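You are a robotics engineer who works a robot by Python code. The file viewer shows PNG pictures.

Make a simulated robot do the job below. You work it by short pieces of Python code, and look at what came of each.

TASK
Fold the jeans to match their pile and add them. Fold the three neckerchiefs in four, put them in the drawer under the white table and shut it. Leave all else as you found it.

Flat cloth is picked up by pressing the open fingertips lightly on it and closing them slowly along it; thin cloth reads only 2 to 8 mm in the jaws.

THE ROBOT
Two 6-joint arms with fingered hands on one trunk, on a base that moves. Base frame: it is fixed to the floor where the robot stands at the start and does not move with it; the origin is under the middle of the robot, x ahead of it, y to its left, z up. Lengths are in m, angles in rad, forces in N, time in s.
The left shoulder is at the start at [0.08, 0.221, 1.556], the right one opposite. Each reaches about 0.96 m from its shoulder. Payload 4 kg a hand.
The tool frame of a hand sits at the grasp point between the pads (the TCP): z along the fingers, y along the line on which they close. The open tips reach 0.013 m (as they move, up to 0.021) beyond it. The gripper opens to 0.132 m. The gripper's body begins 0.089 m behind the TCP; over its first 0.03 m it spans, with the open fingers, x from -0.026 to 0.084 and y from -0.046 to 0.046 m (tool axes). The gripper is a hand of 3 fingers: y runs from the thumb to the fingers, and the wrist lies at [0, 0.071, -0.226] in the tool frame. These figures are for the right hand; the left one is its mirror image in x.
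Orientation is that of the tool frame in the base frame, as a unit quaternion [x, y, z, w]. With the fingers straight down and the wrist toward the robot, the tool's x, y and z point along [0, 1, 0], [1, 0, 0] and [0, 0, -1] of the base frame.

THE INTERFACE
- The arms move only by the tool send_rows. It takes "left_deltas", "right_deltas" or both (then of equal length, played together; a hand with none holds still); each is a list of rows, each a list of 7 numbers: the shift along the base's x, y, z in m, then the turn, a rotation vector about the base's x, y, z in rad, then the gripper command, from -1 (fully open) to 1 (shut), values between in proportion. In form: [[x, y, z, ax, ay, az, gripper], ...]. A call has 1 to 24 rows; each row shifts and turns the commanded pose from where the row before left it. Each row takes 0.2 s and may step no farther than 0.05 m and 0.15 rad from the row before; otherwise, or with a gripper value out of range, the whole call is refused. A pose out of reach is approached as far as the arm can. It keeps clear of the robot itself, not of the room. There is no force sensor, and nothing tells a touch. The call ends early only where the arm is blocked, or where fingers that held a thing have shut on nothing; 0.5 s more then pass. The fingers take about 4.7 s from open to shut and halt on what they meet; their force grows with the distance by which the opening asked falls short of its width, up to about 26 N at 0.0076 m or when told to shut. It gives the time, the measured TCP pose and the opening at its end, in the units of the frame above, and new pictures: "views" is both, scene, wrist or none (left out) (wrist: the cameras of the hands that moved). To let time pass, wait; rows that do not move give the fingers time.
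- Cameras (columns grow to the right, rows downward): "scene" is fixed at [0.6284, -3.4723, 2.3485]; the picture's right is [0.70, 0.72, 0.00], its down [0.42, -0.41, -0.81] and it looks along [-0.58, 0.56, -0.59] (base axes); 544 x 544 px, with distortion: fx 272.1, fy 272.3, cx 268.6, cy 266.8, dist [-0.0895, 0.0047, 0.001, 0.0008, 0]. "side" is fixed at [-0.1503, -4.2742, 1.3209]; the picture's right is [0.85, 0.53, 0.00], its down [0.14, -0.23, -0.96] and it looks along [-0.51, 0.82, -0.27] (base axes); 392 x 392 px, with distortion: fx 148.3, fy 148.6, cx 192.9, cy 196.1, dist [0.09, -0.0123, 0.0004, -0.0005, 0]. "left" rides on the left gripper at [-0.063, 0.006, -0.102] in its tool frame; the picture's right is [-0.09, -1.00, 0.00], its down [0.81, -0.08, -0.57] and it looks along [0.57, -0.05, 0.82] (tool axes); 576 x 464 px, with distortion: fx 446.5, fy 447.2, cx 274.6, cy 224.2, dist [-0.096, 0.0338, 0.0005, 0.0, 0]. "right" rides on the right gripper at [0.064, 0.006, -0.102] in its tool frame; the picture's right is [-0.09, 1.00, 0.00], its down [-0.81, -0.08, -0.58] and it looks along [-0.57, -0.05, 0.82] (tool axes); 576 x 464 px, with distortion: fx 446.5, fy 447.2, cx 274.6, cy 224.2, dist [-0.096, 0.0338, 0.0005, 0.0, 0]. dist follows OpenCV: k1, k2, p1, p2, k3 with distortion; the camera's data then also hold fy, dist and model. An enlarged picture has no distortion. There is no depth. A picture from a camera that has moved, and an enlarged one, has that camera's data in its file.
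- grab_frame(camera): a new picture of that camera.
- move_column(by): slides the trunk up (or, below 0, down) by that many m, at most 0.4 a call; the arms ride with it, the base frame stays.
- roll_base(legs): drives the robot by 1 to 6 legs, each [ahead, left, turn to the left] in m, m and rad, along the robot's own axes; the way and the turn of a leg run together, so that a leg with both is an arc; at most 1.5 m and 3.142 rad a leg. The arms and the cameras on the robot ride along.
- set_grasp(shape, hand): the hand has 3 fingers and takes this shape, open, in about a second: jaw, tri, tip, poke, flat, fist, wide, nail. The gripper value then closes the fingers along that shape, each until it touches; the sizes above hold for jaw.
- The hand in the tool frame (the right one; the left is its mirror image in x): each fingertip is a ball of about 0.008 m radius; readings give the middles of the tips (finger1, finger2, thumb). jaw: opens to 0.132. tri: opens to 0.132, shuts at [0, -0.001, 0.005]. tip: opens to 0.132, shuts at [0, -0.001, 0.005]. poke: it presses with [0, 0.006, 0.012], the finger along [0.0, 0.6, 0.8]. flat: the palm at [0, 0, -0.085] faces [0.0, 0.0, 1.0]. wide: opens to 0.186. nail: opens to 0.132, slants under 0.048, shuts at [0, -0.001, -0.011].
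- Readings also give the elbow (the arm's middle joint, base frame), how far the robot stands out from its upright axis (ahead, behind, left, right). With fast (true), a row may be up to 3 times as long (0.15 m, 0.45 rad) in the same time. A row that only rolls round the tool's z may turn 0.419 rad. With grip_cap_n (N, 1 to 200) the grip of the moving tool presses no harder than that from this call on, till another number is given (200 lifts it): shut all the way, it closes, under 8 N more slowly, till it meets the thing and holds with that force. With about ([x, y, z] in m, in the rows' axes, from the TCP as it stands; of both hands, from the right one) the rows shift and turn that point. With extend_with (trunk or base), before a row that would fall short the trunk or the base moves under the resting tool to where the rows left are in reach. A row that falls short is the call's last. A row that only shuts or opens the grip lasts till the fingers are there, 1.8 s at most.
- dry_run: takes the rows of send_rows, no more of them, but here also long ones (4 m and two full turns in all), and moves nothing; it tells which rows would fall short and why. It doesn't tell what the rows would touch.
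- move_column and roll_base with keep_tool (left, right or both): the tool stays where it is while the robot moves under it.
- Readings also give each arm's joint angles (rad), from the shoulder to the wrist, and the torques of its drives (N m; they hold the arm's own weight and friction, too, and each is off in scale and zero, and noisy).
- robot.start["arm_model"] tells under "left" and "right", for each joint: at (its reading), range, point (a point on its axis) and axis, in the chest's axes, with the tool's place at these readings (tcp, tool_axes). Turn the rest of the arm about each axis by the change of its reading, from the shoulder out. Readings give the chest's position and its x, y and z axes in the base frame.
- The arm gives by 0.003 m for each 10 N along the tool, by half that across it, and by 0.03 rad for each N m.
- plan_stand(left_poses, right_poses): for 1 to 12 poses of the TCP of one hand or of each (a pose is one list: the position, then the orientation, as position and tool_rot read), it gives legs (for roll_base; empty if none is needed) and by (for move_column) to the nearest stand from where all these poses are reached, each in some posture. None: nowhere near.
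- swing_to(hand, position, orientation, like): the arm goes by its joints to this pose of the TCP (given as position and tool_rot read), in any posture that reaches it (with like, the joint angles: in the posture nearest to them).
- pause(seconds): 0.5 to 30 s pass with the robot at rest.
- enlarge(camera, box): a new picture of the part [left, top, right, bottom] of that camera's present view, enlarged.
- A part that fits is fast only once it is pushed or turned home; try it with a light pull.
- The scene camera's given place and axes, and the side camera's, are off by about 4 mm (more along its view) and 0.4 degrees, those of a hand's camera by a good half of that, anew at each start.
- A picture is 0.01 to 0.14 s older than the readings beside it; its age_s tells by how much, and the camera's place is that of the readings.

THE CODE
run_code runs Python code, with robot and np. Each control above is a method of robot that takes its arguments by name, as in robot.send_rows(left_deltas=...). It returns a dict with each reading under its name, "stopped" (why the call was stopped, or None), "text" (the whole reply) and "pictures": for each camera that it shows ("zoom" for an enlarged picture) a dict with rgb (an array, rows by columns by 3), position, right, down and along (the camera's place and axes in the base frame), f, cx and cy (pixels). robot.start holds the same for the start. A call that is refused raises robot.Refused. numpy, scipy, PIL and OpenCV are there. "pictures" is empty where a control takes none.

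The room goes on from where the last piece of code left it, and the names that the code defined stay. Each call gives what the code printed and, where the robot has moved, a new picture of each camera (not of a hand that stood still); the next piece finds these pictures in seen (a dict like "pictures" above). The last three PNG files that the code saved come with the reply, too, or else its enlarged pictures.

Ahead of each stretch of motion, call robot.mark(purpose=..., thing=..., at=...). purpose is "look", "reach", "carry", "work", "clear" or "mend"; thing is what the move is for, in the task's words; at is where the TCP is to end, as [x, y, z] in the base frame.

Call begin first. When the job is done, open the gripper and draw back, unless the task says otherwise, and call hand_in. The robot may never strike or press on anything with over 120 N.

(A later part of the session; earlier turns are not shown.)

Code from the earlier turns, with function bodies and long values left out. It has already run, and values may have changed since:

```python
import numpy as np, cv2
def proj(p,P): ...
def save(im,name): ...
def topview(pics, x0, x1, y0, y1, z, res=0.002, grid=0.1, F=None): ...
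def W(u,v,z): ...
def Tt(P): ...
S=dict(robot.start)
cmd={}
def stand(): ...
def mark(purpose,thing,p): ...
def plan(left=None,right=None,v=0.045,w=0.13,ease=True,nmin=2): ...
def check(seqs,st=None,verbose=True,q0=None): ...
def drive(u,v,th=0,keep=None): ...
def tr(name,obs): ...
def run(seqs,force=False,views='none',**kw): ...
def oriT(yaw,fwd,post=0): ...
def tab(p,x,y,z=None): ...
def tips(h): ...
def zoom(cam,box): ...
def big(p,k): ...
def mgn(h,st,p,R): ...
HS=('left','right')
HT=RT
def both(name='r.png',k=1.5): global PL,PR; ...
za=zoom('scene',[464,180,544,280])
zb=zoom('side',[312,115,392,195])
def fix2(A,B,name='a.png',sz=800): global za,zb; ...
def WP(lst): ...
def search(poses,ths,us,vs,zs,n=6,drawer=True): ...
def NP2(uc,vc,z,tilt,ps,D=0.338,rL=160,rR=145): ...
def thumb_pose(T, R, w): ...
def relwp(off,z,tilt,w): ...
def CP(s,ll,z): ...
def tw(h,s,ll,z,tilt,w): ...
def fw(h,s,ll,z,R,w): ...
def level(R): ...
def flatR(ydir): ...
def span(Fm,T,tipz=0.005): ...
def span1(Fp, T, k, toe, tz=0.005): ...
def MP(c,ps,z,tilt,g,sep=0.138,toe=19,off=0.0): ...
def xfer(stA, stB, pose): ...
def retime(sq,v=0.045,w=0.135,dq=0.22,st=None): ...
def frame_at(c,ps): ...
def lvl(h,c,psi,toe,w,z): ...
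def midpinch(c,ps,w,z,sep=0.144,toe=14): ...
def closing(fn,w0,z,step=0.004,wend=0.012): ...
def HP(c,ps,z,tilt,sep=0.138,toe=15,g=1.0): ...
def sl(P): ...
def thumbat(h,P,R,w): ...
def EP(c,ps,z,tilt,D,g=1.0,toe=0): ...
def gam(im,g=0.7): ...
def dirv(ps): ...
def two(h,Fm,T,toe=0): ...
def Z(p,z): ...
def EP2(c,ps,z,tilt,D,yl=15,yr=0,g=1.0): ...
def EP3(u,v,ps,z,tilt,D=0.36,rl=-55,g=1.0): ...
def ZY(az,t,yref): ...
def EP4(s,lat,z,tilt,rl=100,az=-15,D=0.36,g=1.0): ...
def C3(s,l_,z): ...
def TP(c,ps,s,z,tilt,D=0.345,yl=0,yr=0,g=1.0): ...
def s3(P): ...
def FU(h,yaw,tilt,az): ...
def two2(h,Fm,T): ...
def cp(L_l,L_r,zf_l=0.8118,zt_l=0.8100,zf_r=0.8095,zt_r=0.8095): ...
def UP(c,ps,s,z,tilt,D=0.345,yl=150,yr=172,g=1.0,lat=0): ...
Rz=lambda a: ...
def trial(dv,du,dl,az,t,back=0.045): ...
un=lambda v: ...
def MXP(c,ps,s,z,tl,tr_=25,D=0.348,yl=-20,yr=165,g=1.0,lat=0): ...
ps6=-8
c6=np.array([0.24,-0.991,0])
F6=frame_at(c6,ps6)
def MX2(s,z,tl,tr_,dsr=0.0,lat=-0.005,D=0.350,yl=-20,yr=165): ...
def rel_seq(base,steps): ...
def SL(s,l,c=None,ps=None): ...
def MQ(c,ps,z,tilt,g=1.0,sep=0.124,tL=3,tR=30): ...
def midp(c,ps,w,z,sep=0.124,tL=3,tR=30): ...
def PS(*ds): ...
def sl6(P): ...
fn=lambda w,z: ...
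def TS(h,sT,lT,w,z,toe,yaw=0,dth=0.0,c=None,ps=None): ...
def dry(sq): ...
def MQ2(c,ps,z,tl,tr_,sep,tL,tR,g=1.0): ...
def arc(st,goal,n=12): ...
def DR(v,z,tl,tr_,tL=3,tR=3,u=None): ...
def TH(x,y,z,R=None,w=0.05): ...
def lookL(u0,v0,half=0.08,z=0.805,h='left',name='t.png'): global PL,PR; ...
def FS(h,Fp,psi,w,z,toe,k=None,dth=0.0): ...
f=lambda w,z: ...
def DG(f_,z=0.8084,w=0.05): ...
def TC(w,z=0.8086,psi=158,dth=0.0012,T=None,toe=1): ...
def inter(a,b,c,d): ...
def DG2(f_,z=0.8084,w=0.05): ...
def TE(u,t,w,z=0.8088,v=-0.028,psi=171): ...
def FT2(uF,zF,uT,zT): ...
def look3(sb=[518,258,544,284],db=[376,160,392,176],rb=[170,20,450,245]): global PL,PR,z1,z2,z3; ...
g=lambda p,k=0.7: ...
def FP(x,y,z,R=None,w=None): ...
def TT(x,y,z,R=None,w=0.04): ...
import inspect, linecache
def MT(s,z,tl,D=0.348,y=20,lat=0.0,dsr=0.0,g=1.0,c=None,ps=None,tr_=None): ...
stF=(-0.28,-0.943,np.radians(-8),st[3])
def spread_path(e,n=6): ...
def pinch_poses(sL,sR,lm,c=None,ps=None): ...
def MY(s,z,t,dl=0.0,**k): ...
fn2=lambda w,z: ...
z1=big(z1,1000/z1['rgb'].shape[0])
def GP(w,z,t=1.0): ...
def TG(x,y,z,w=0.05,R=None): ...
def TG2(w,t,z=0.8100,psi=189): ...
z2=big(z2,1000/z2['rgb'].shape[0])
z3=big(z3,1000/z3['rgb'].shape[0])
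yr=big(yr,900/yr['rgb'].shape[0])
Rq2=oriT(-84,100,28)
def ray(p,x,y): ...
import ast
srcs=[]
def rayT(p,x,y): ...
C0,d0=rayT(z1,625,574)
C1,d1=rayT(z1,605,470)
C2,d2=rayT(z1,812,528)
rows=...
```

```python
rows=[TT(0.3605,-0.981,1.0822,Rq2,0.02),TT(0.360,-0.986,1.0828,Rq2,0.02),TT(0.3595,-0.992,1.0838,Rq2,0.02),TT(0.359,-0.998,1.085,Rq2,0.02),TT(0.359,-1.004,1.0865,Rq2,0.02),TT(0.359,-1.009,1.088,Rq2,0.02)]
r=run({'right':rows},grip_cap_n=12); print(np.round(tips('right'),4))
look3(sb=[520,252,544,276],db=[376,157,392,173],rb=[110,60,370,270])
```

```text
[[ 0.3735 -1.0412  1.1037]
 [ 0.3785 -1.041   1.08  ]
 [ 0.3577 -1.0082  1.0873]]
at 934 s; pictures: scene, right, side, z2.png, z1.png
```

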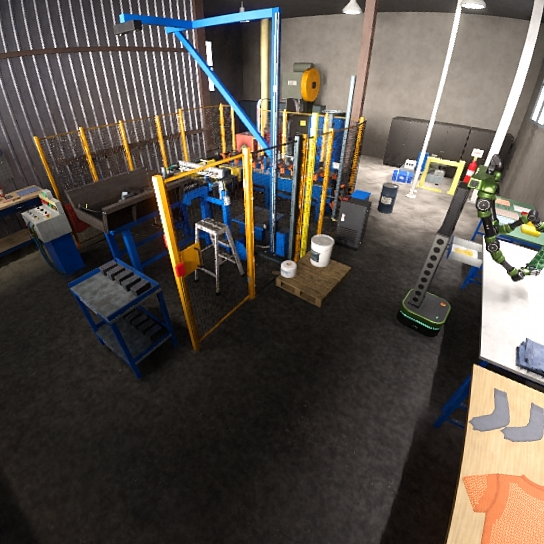

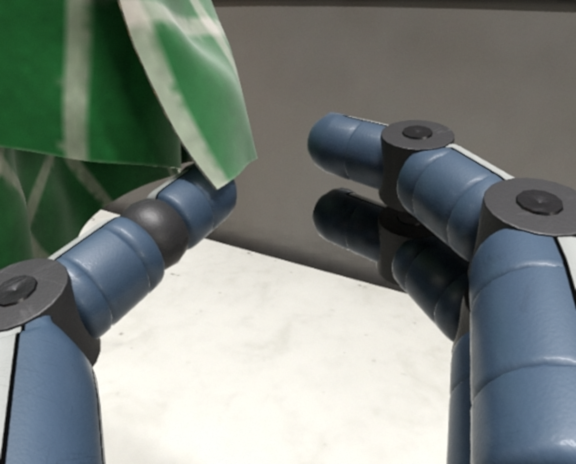

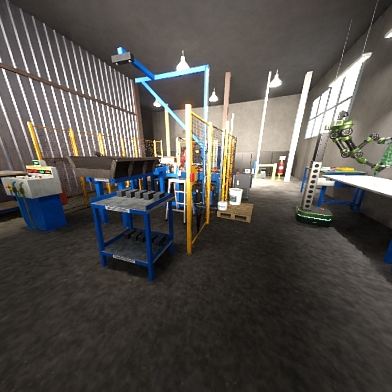

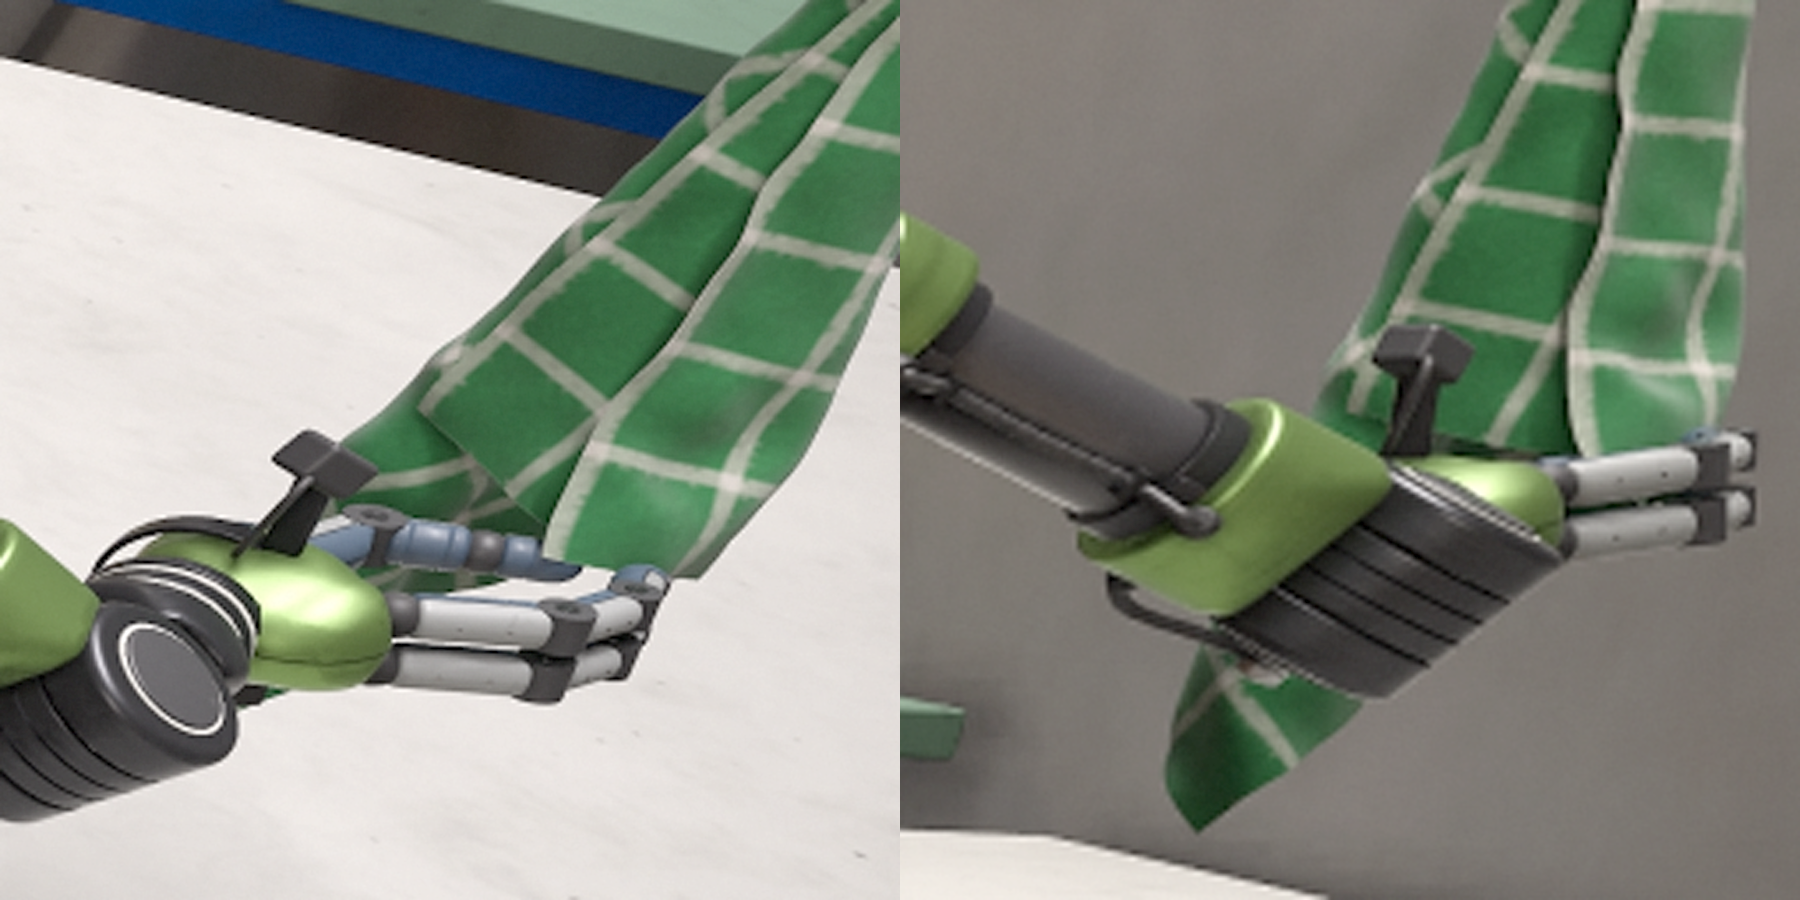

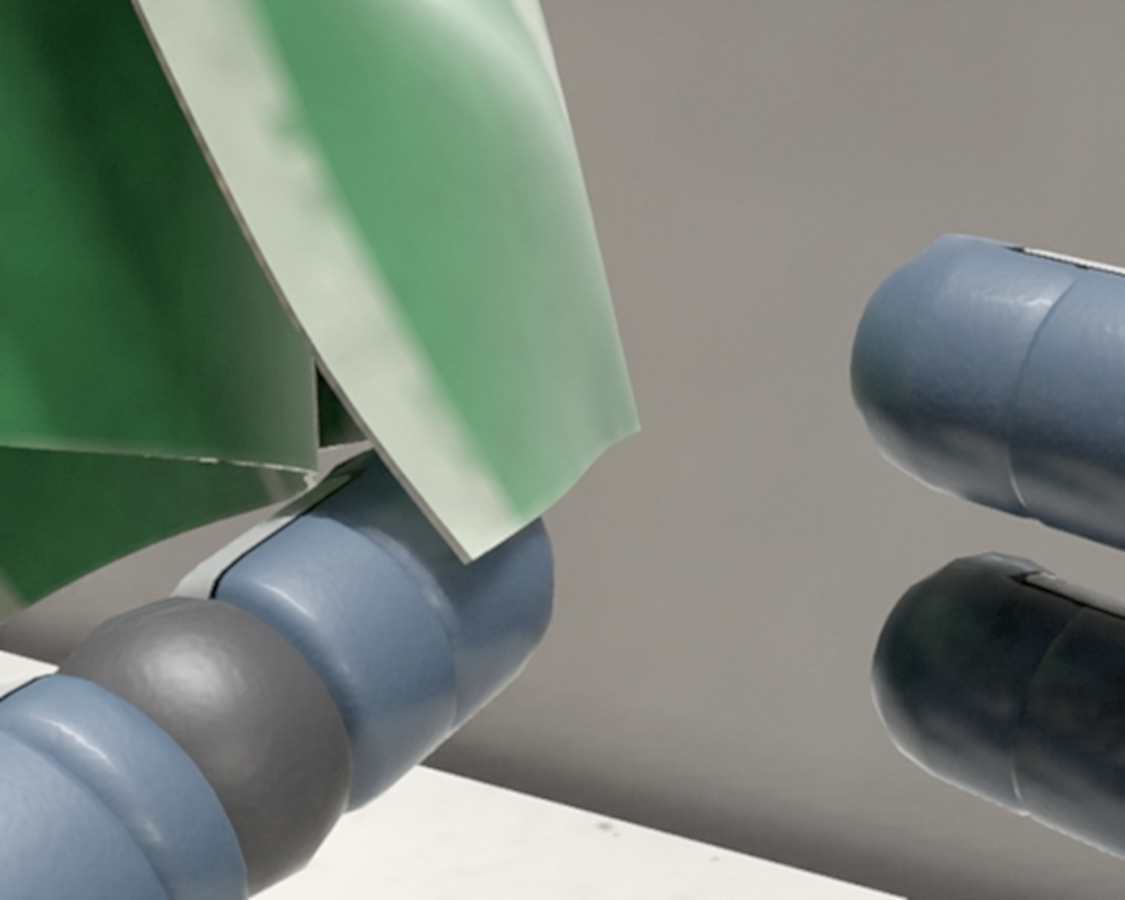

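```python
rows=[TT(0.359+0.0018*k,-1.009+0.0008*k,1.088+0.0028*k,Rq2,0.02) for k in range(1,7)]
r=run({'right':rows},grip_cap_n=12); print(np.round(tips('right'),4))
look3(sb=[520,252,544,276],db=[376,157,392,173],rb=[110,60,370,270])
```

```text
[[ 0.3845 -1.0364  1.1207]
 [ 0.3895 -1.0362  1.097 ]
 [ 0.3687 -1.0034  1.1043]]
at 937 s; pictures: scene, right, side, z2.png, z1.png
```

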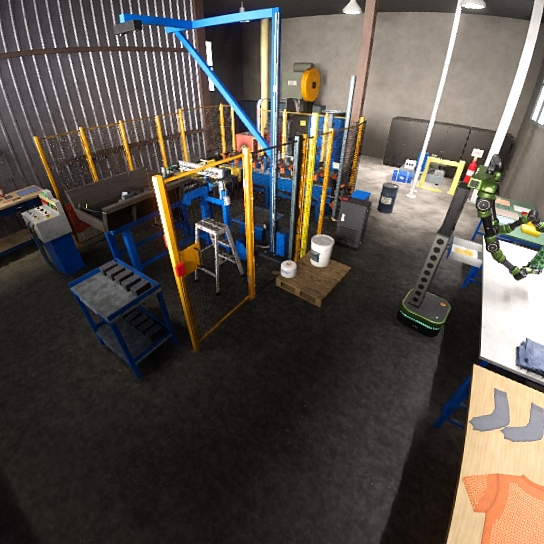

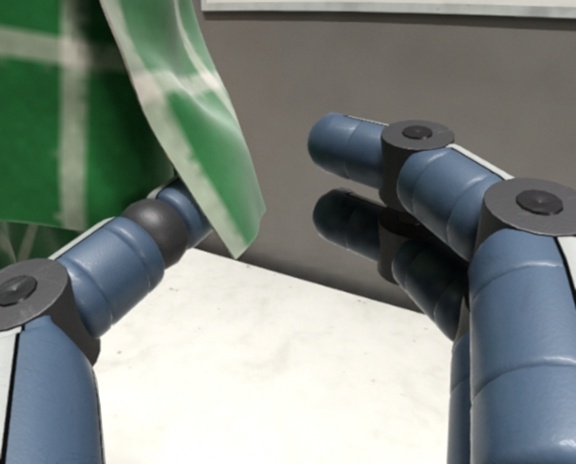

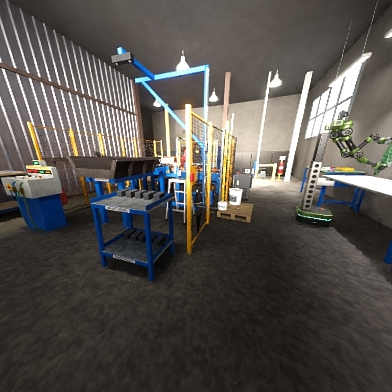

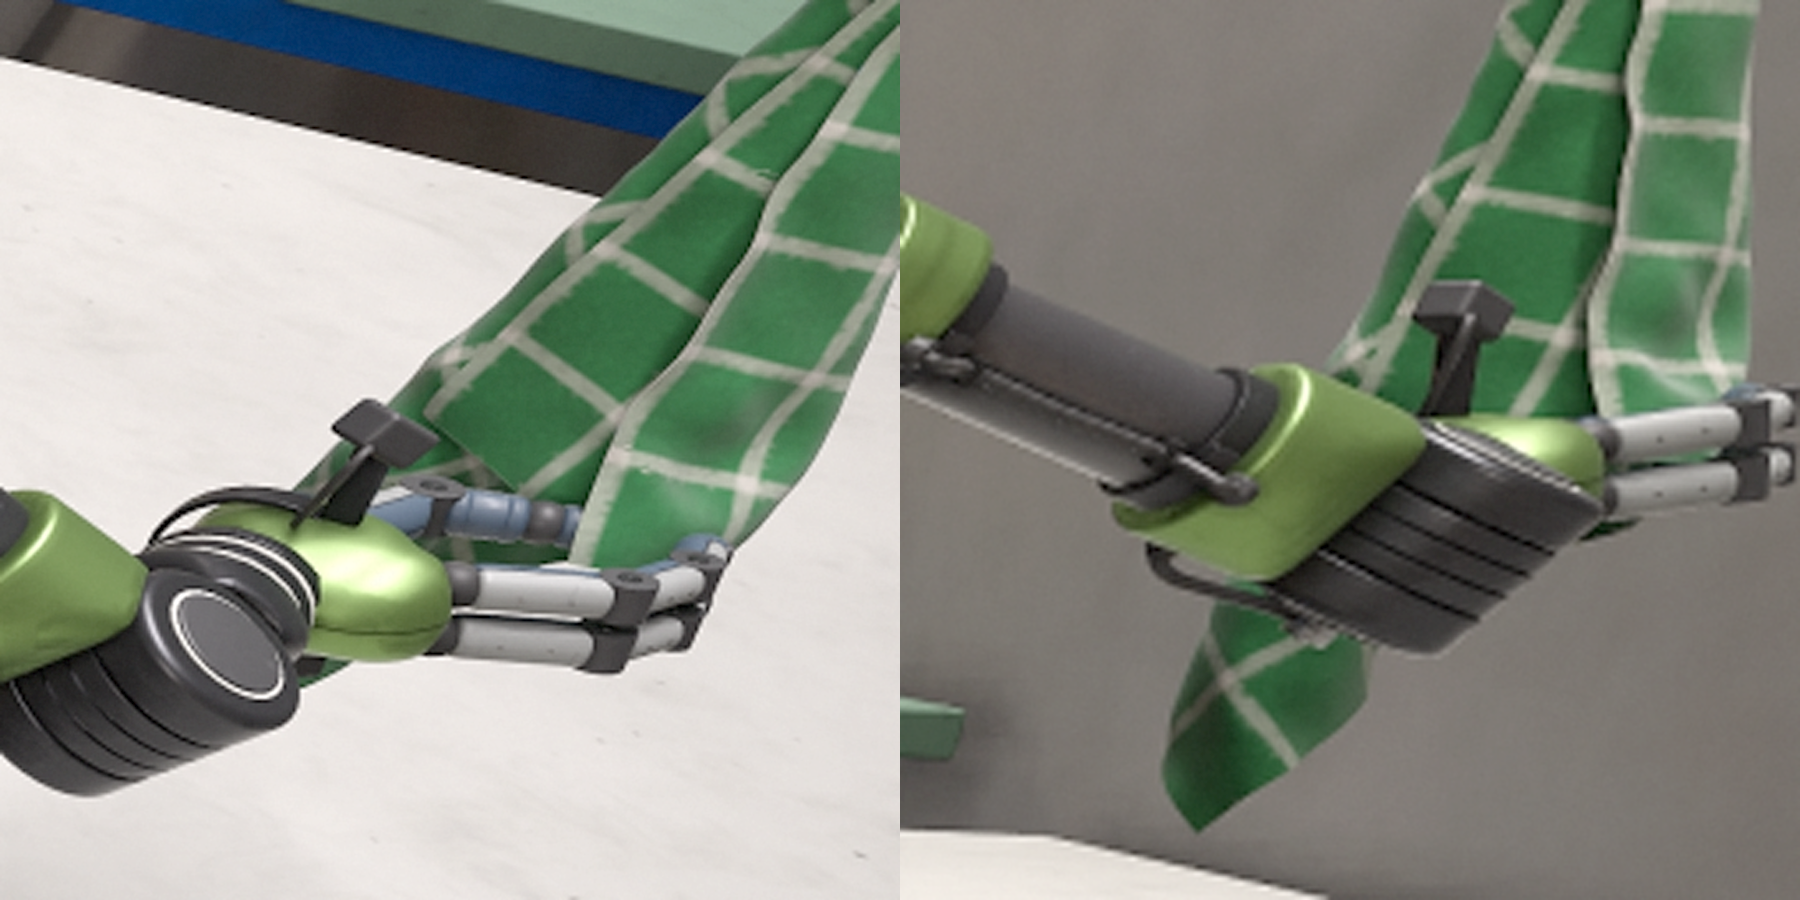

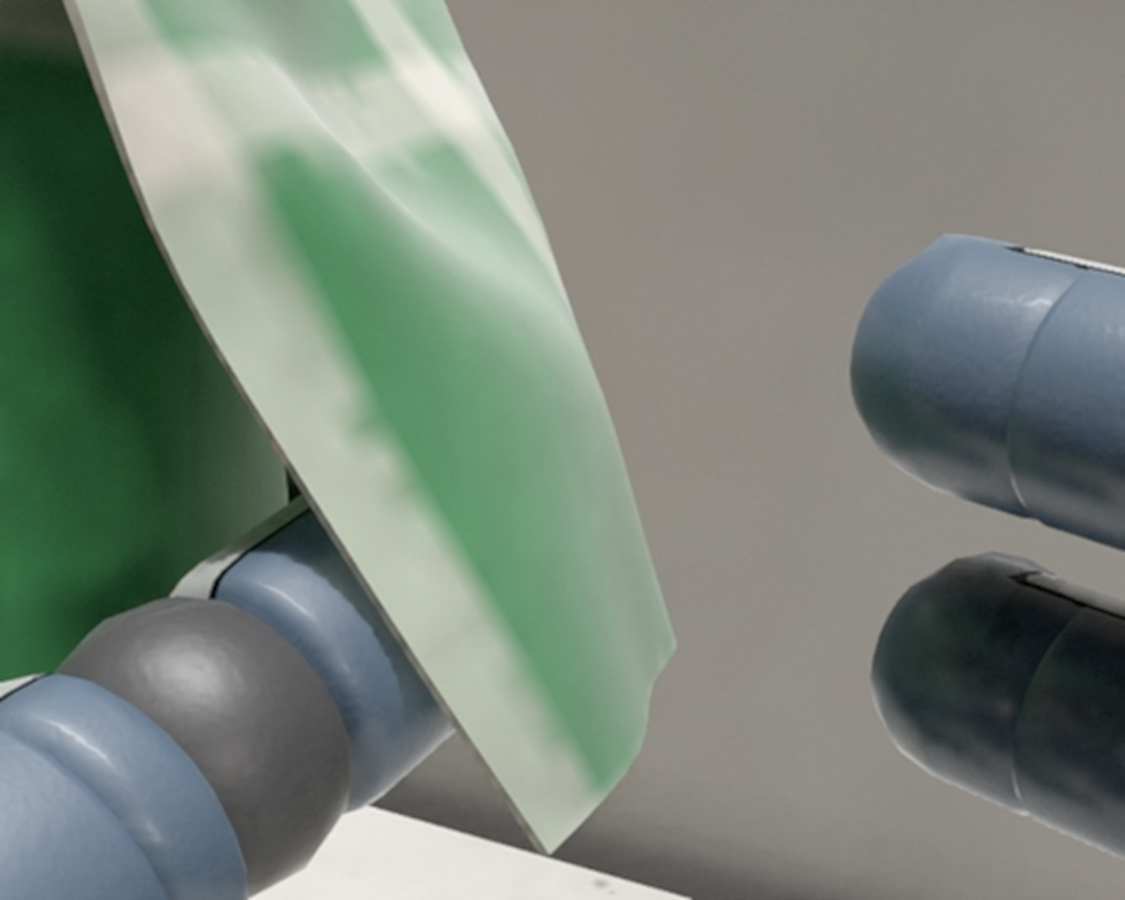

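```python
T=(0.3705,-1.0048,1.1045)
rows=[TT(*T,oriT(-80,100,27),0.017),TT(*T,oriT(-76,100,26),0.013),TT(*T,oriT(-73,100,25),0.012)]
e=TT(*T,oriT(-73,100,25),0.004); rows+=[(e[0],e[1],1.0)]*2
r=run({'right':rows},grip_cap_n=15); print(S['right_grip_width'],np.round(tips('right'),4))
look3(sb=[520,252,544,276],db=[376,157,392,173],rb=[130,60,390,270])
print(np.linalg.norm(cmd['left'][0]-cmd['right'][0]))
```

```text
0.0 [[ 0.3743 -1.0172  1.1218]
 [ 0.3813 -1.0223  1.0982]
 [ 0.3703 -1.0081  1.1056]]
0.3393909231438925
at 939 s; pictures: scene, right, side, z2.png, z1.png
```

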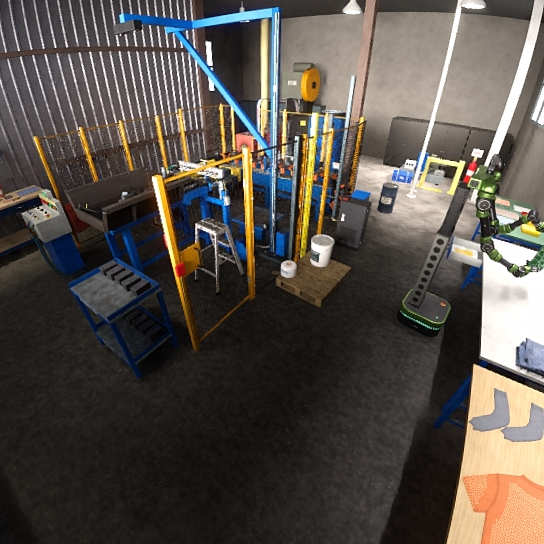

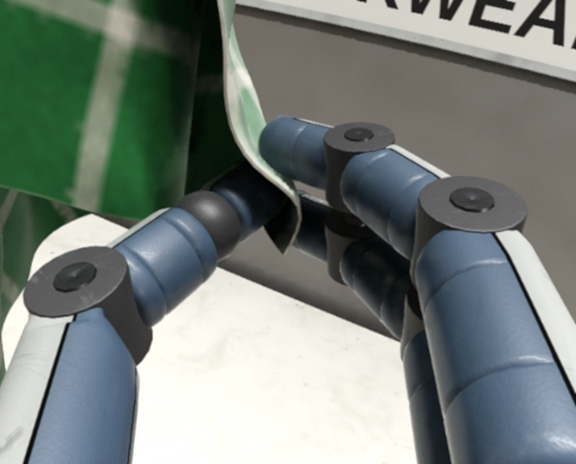

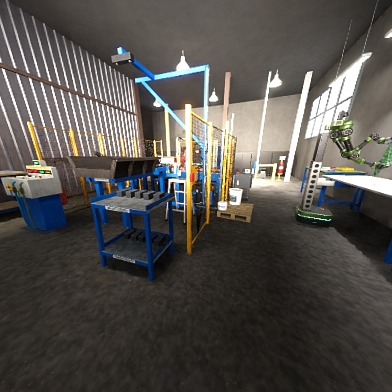

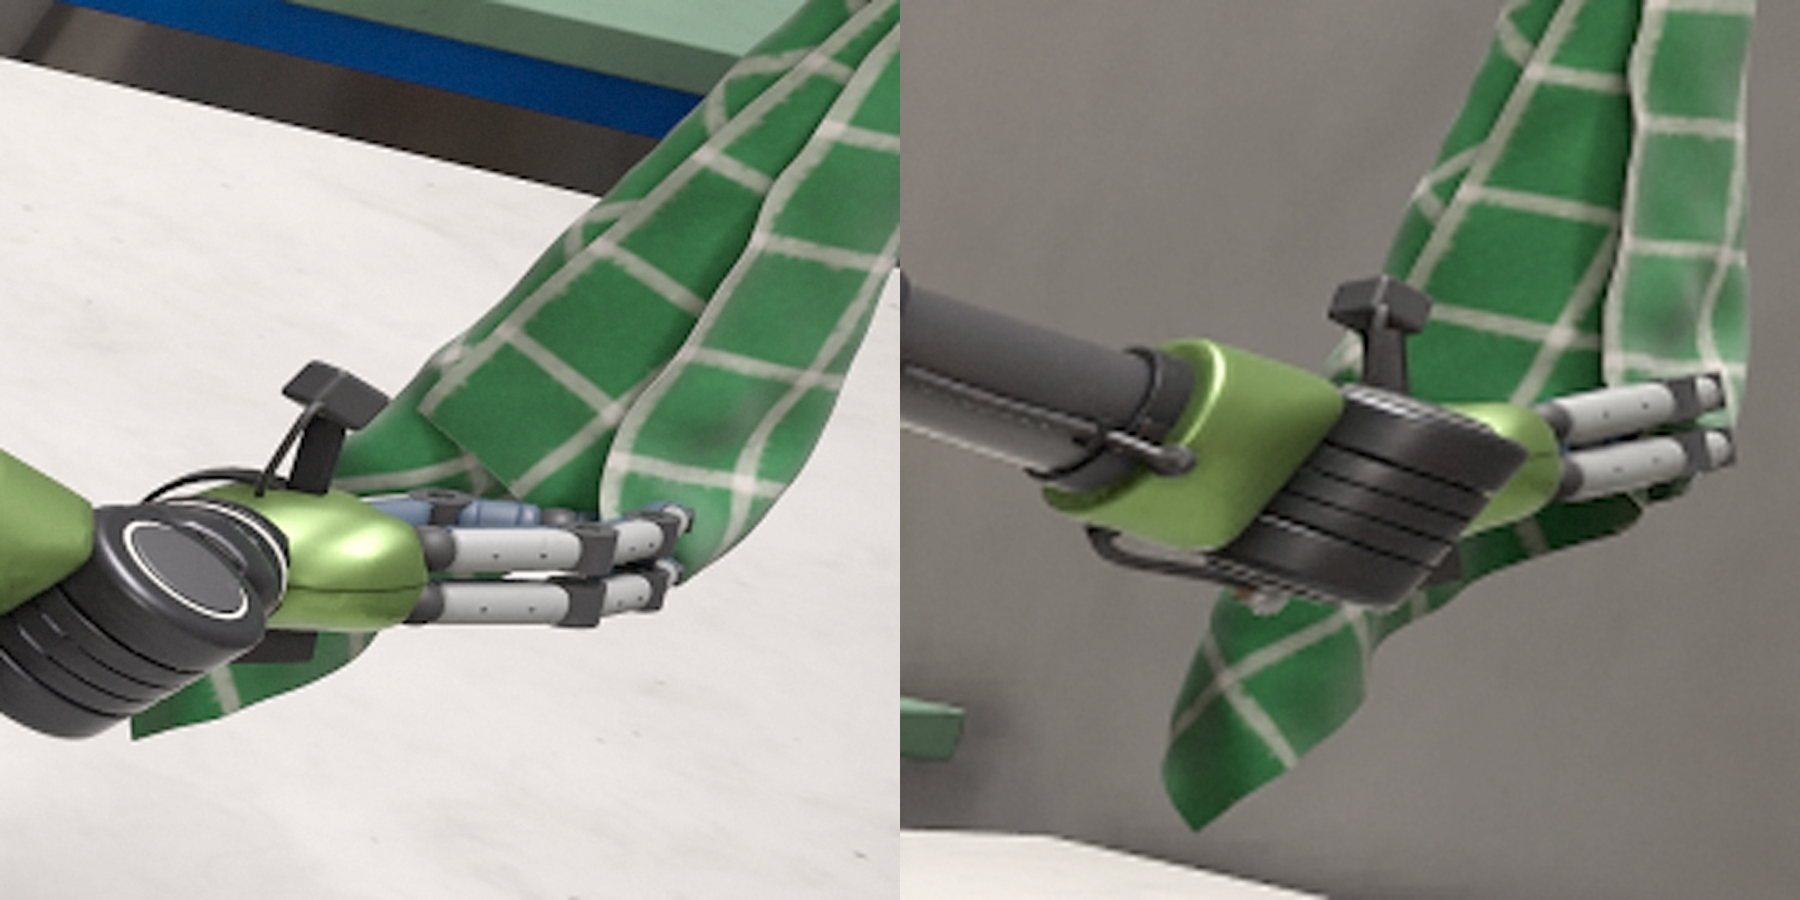

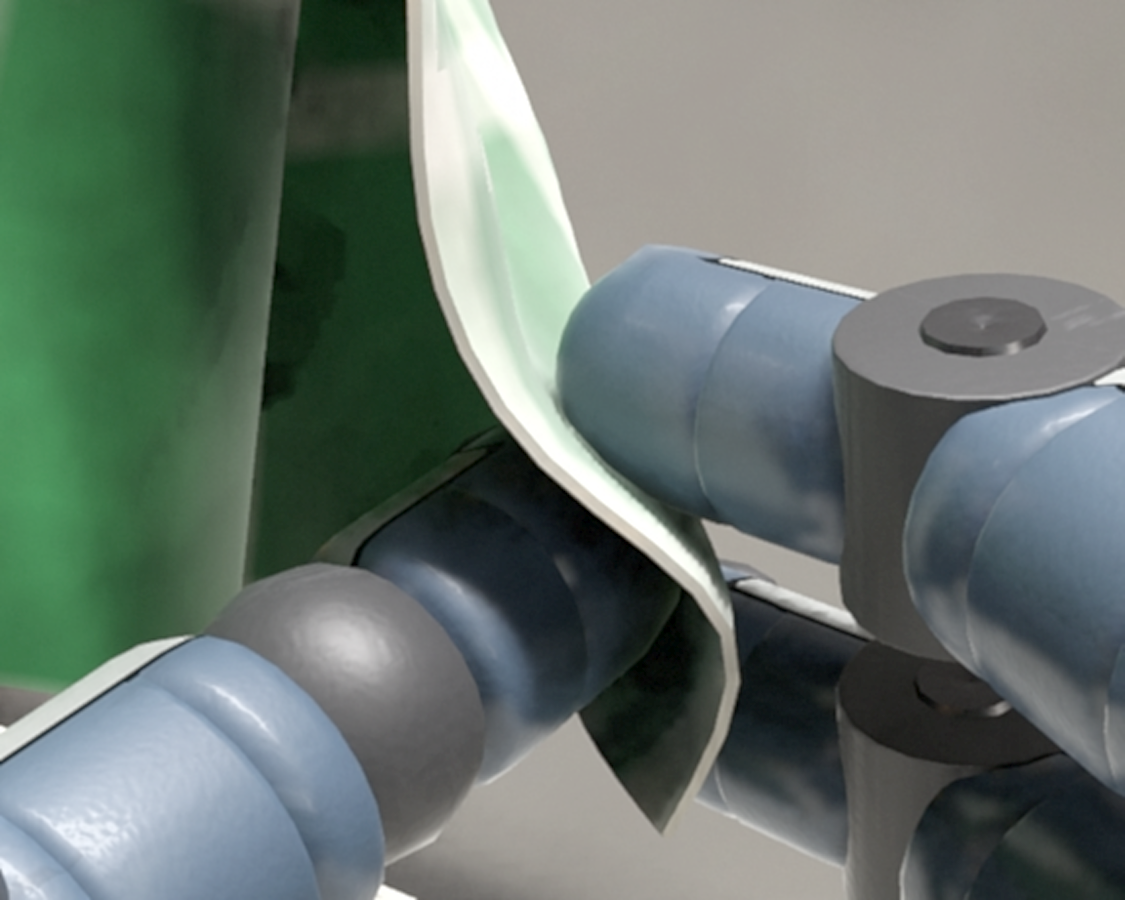

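```python
def MG(s,z,tl,D=0.340,yl=38,yr=20,lat=0.0,dl=0.0,tr_=None):
    d_=dirv(ps6); l_=dirv(ps6+90); q=Z(np.array(c6)+s*d_+lat*l_,z); tr_=tl if tr_ is None else tr_
    return {'left':(q+l_*D/2+dl*d_,HT('left',ps6-yl,tl,0),1.0),'right':(q-l_*D/2,HT('right',ps6+yr,tr_,0),1.0)}
st=stand()
for yl in (20,35,45):
    print(yl,[round(float(mgn('left',stF,*MG(s,z,t,yl=yl)['left'][:2])[0]),2) for s,z,t in [(-0.02,1.215,86),(0.0,1.2,85),(0.06,1.14,72),(0.16,1.02,51),(0.24,0.96,55),(0.185,0.917,43),(0.122,0.865,31),(0.075,0.827,23)]])
e0=MG(-0.02,1.215,86,yl=35); e={h:xfer(stF,st,e0[h]) for h in HS}
for s in (-0.02,0.0): 
    e=MG(s,1.215,86,yl=35); print(s,[round(float(mgn(h,st,*e[h][:2])[0]),2) for h in HS])
e=MG(-0.03,1.215,86,yl=35)
pth=spread_path(e); sq=plan(**WP(pth),v=0.022,w=0.1); check(sq); print(dry(sq),len(sq['left']))
```

```text
20 [0.09, 0.14, 0.36, 0.53, 0.4, 0.41, 0.31, 0.13]
35 [0.21, 0.26, 0.44, 0.52, 0.2, 0.3, 0.24, 0.09]
45 [0.31, 0.35, 0.4, 0.51, -9.0, 0.15, 0.17, 0.04]
-0.02 [0.35, 0.22]
0.0 [0.4, 0.27]
check left rows 15 margin 0.20 at row 6 joint 2 wrist 1.47 elbow z 1.20 dq 0.11 q_end [ 0.35 -0.18  2.15  0.64 -1.47 -0.87]
check right rows 15 margin 0.19 at row 14 joint 1 wrist 1.08 elbow z 1.20 dq 0.14 q_end [-0.02 -0.31  2.26  0.25 -1.19 -0.33]
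[] 15
at 939 s; pictures: scene, side
```

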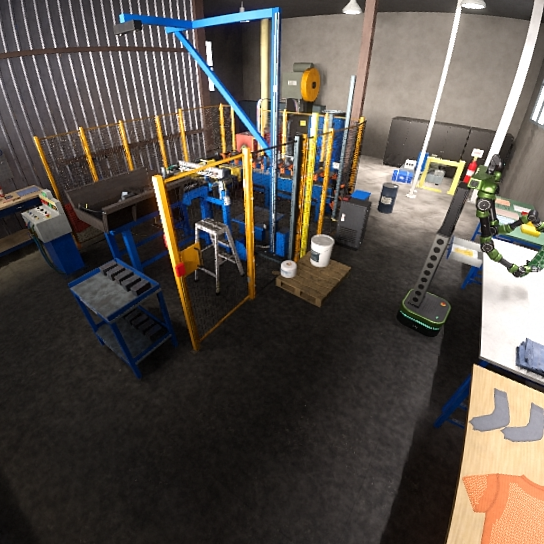

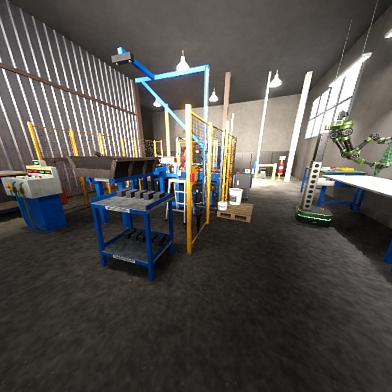

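```python
e=MG(-0.04,1.215,86,yl=35)
pth=spread_path(e); sq=plan(**WP(pth),v=0.021,w=0.1); check(sq)
mark('work','green neckerchief: spread it by two corners',e['right'][0])
r=run(sq,grip_cap_n=20); print(S['left_grip_width'],S['right_grip_width'])
```

```text
check left rows 16 margin 0.18 at row 7 joint 2 wrist 1.47 elbow z 1.20 dq 0.11 q_end [ 0.37 -0.2   2.17  0.64 -1.47 -0.88]
check right rows 16 margin 0.16 at row 15 joint 1 wrist 1.08 elbow z 1.20 dq 0.14 q_end [-0.02 -0.34  2.28  0.25 -1.18 -0.33]
0.004 0.0
at 944 s; pictures: scene, right, left, side
```

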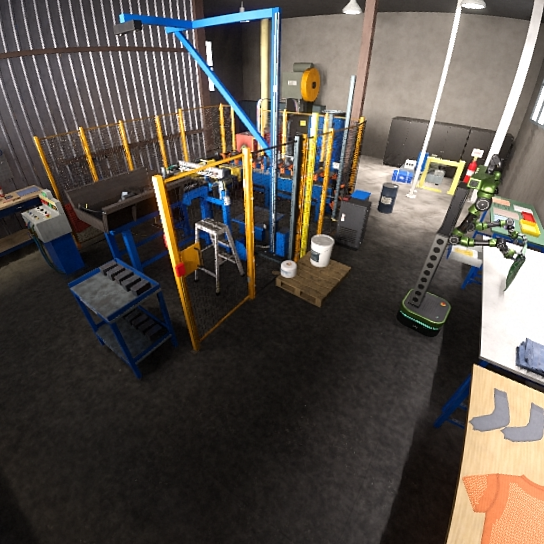

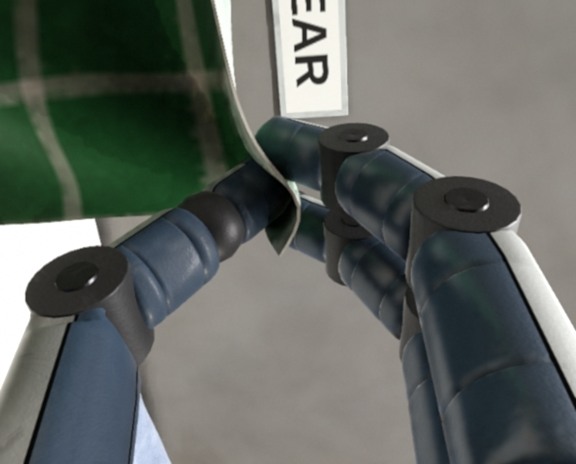

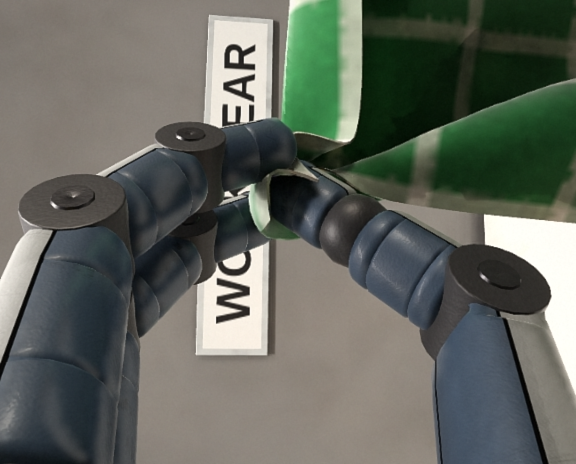

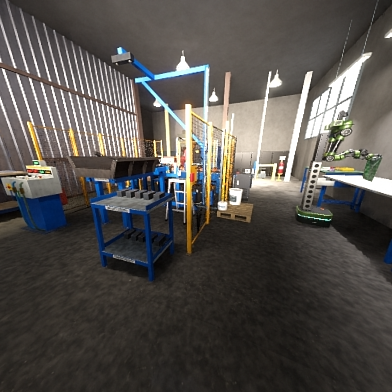

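```python
fix2([490,235,540,300],[357,150,392,192],sz=950); both()
```

```text
at 946 s; pictures: a.png, r.png
```

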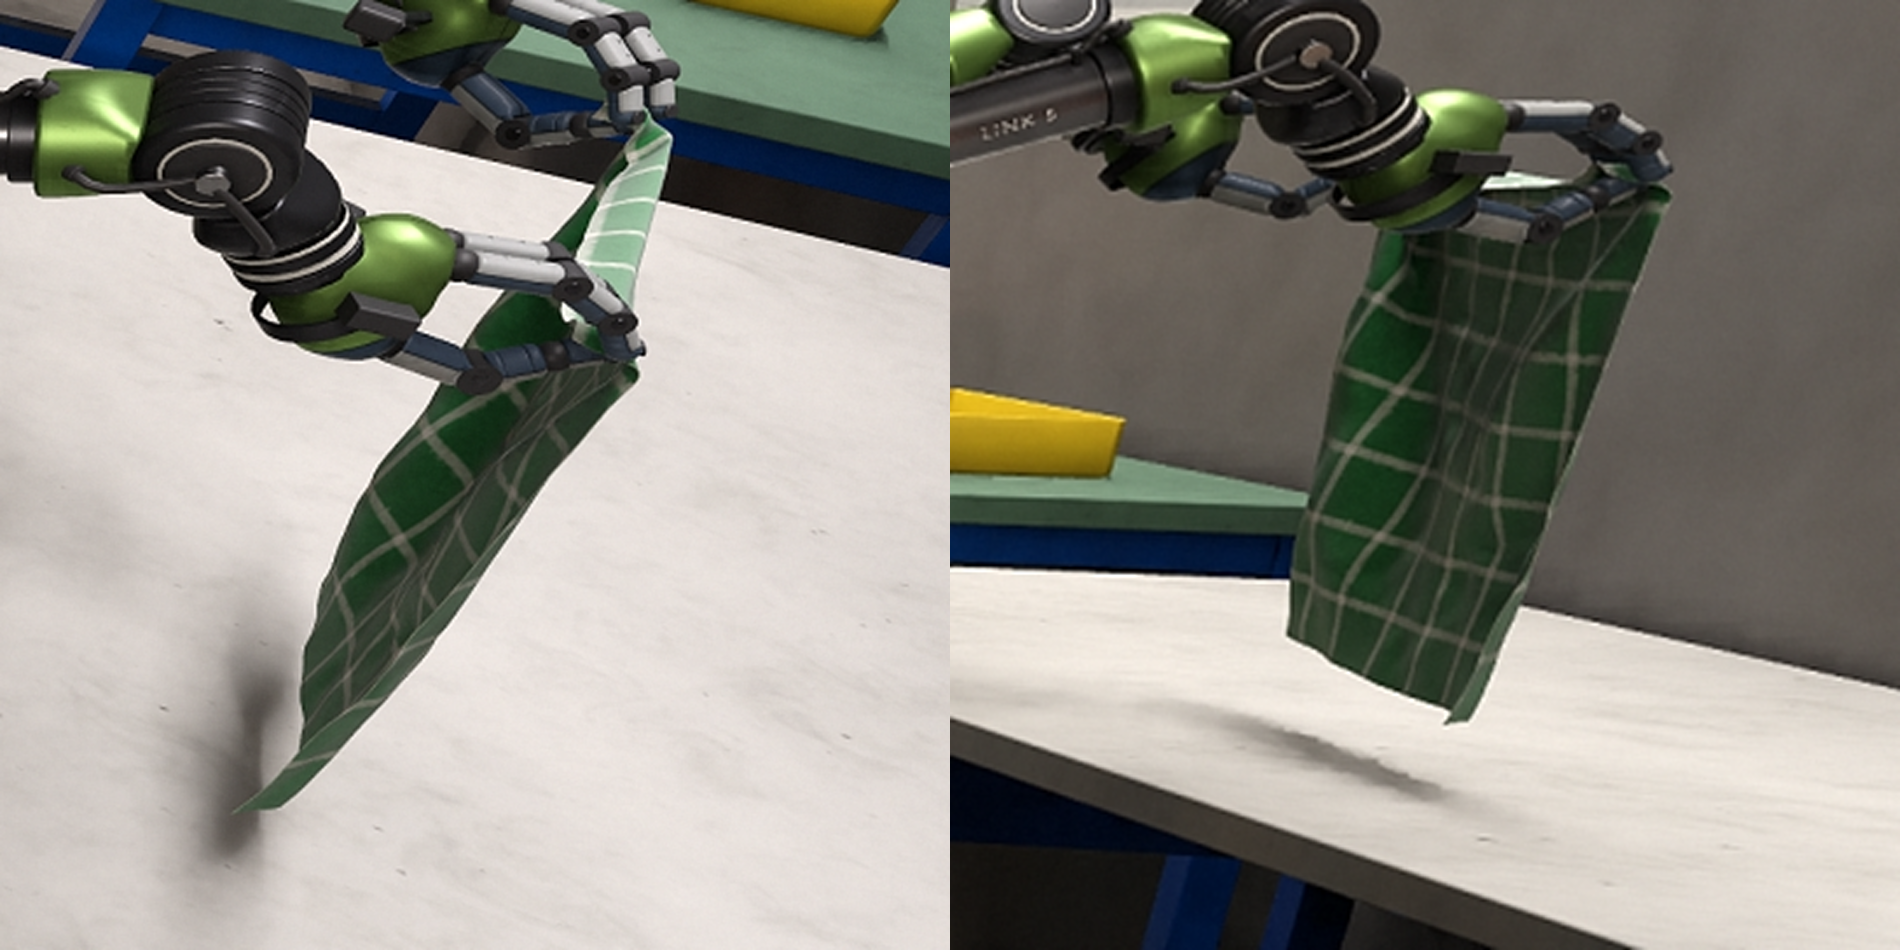

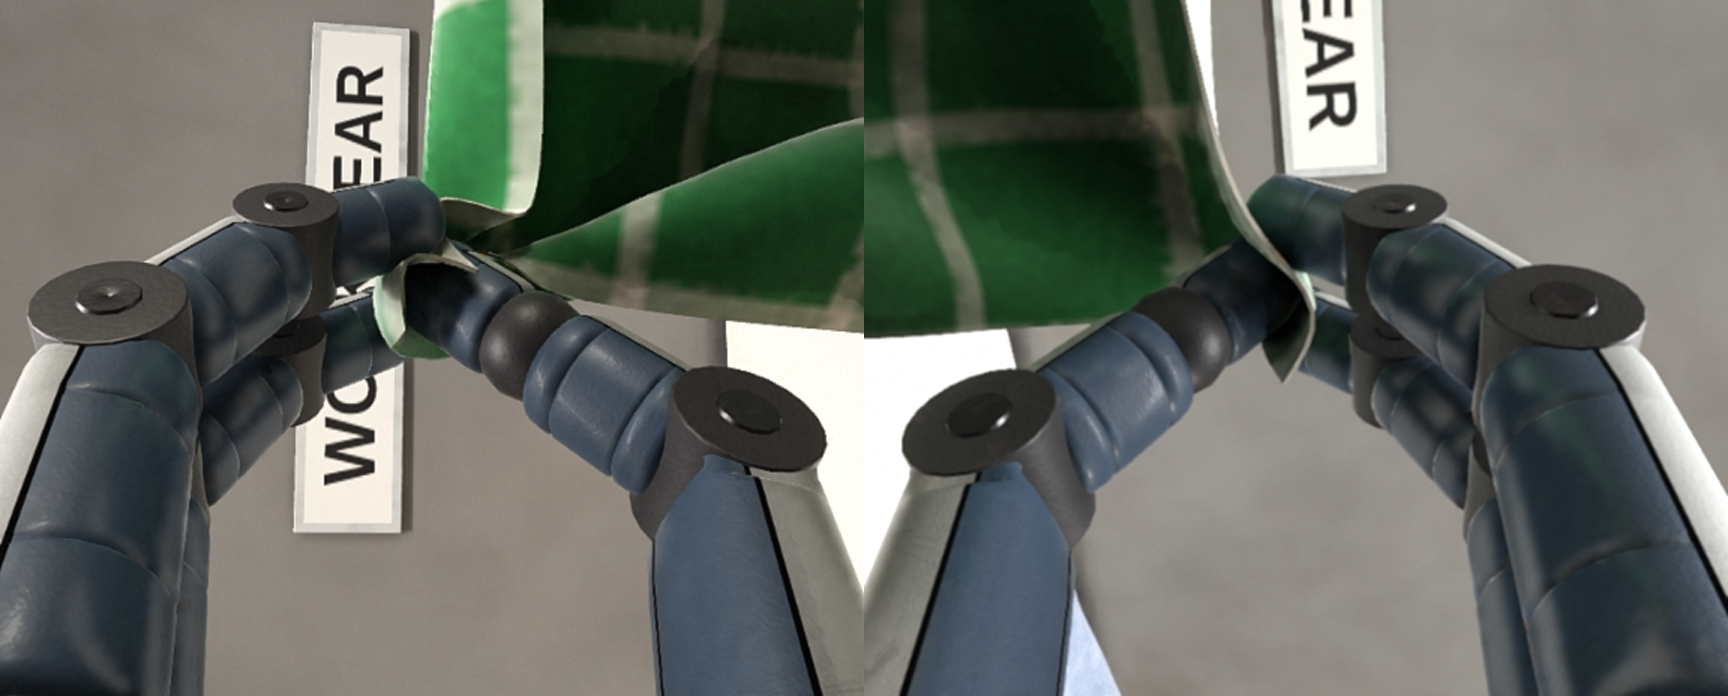

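```python
z2=zoom('scene',[498,262,530,296]); z2=big(z2,1000/z2['rgb'].shape[0]); z3=zoom('side',[366,160,388,184]); z3=big(z3,1000/z3['rgb'].shape[0])
save(np.hstack([g(z2,0.5)[:1000],g(z3,0.5)[:1000]]),'z2.png')
A=tr('BR tip',[(za,232,813),(zb,495,715)]); print(sl6(A))
A=tr('BR bend',[(za,278,807),(zb,517,721)]); print(sl6(A))
```

```text
BR tip [ 0.1602 -1.1682  0.8619] [0.001, 0.001]
[-0.0544 -0.1866]
BR bend [ 0.1896 -1.1329  0.8543] [0.0006, 0.0006]
[-0.0302 -0.1475]
at 946 s; pictures: z2.png
```

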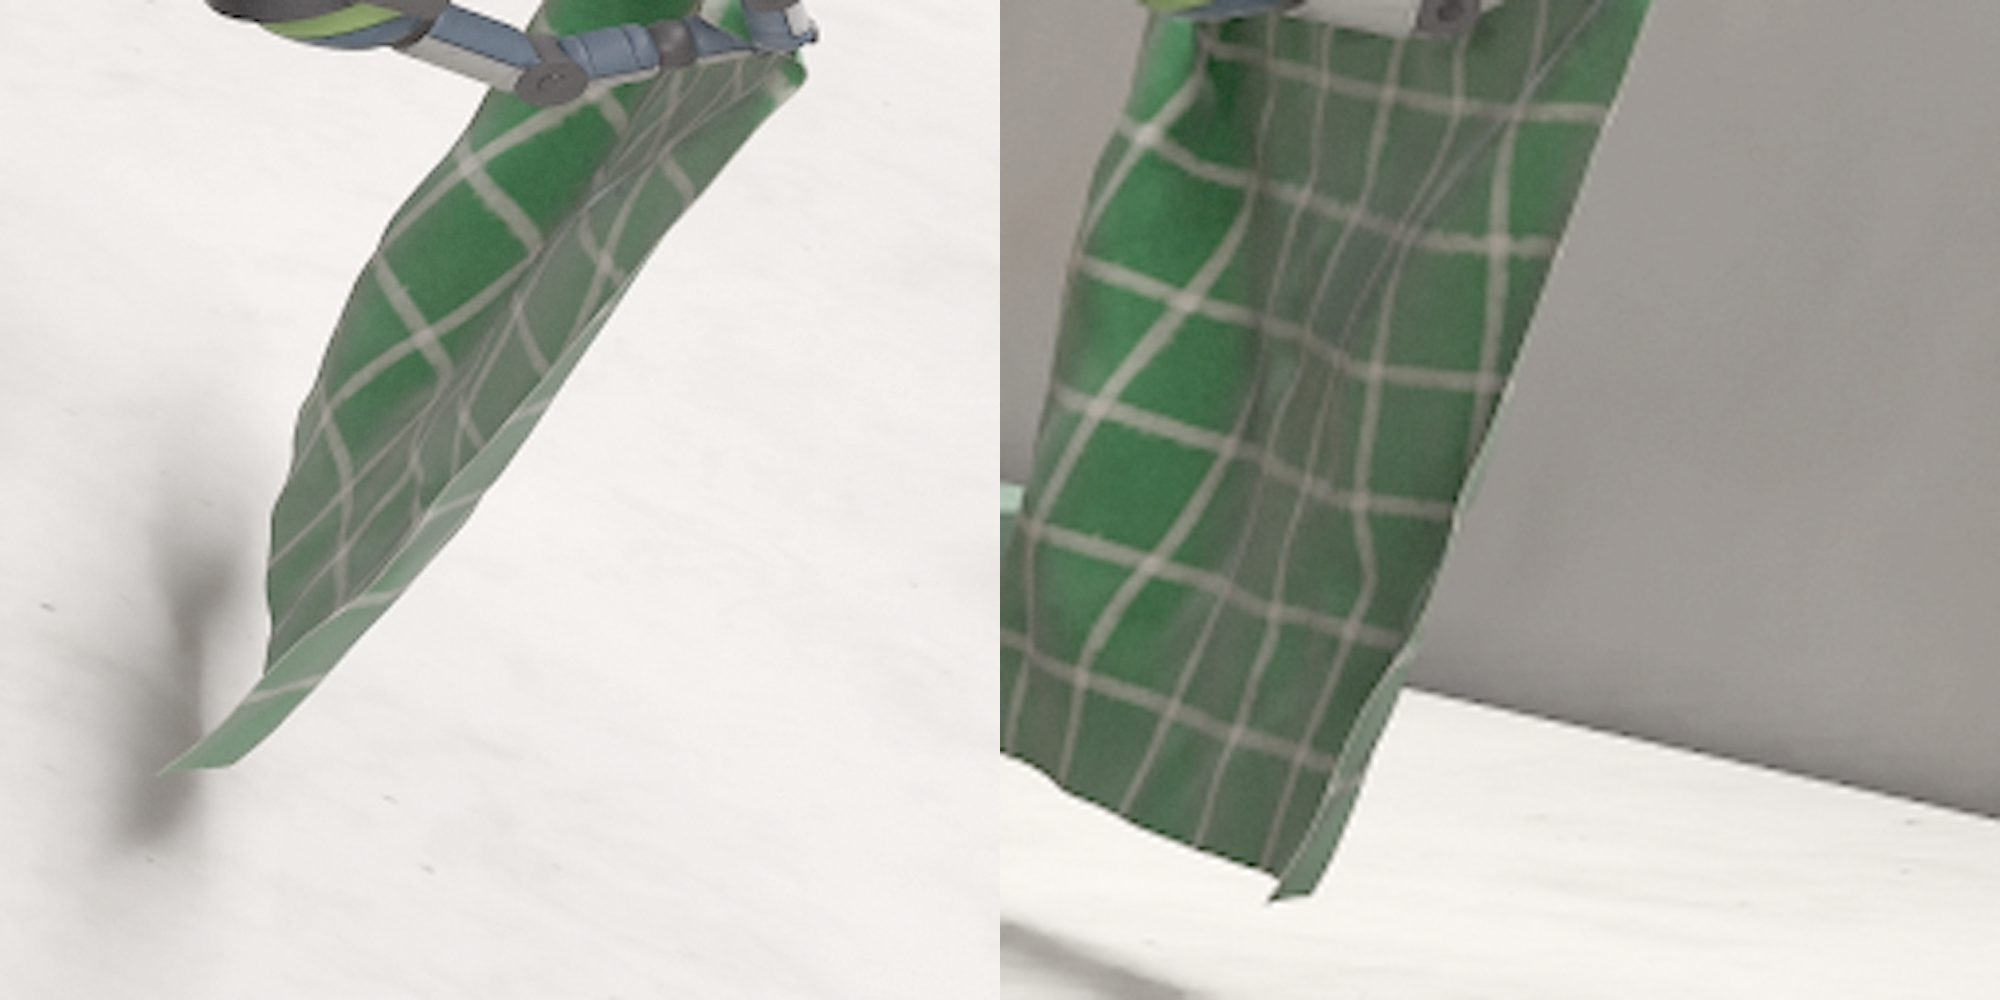

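```python
pth=[MG(-0.038,1.18,82,yl=35,D=0.342),MG(-0.026,1.160,79,yl=35,D=0.343),MG(0.0,1.150,76,yl=35,D=0.343),MG(0.025,1.138,73,yl=35,D=0.343)]
sq=plan(**WP(pth),v=0.014,w=0.1); check(sq)
mark('work','green neckerchief: lay the lower half on the table',Z(c6+0.24*dirv(ps6),0.96))
r=run(sq,grip_cap_n=20)
r=drive(*stF[:3]); print(stand(),[sl6(cmd[h][0]) for h in HS])
pth=[MG(0.118,1.085,62,yl=34,D=0.343),MG(0.17,1.025,52,yl=32,D=0.343)]
sq=plan(**WP(pth),v=0.016,w=0.1); check(sq)
r=run(sq,grip_cap_n=20); print(S['left_grip_width'],S['right_grip_width'])
fix2([498,262,542,306],[360,164,392,192],sz=900); both()
save(topview([za],-0.06,0.26,-0.26,0.26,0.805,res=0.0005,grid=0.05,F=F6),'t.png')
```

```text
check left rows 10 margin 0.30 at row 1 joint 1 wrist 1.46 elbow z 1.20 dq 0.04 q_end [ 0.25 -0.02  1.9   0.43 -1.49 -0.81]
check right rows 10 margin 0.16 at row 0 joint 1 wrist 1.18 elbow z 1.20 dq 0.04 q_end [-0.03 -0.12  2.    0.17 -1.34 -0.3 ]
(np.float64(-0.28016985673847655), np.float64(-0.9436418925498917), np.float64(-0.1422364627549462), 1.5779) [array([0.0734, 0.1744]), array([ 0.0715, -0.1684])]
check left rows 11 margin 0.49 at row 4 joint 4 wrist 1.47 elbow z 1.20 dq 0.08 q_end [ 0.1   0.32  1.31  0.13 -1.47 -0.66]
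check right rows 11 margin 0.40 at row 0 joint 1 wrist 1.36 elbow z 1.20 dq 0.08 q_end [-0.06  0.28  1.37  0.06 -1.45 -0.29]
0.0041 0.0
at 955 s; pictures: scene, right, left, side, a.png, r.png, t.png
```

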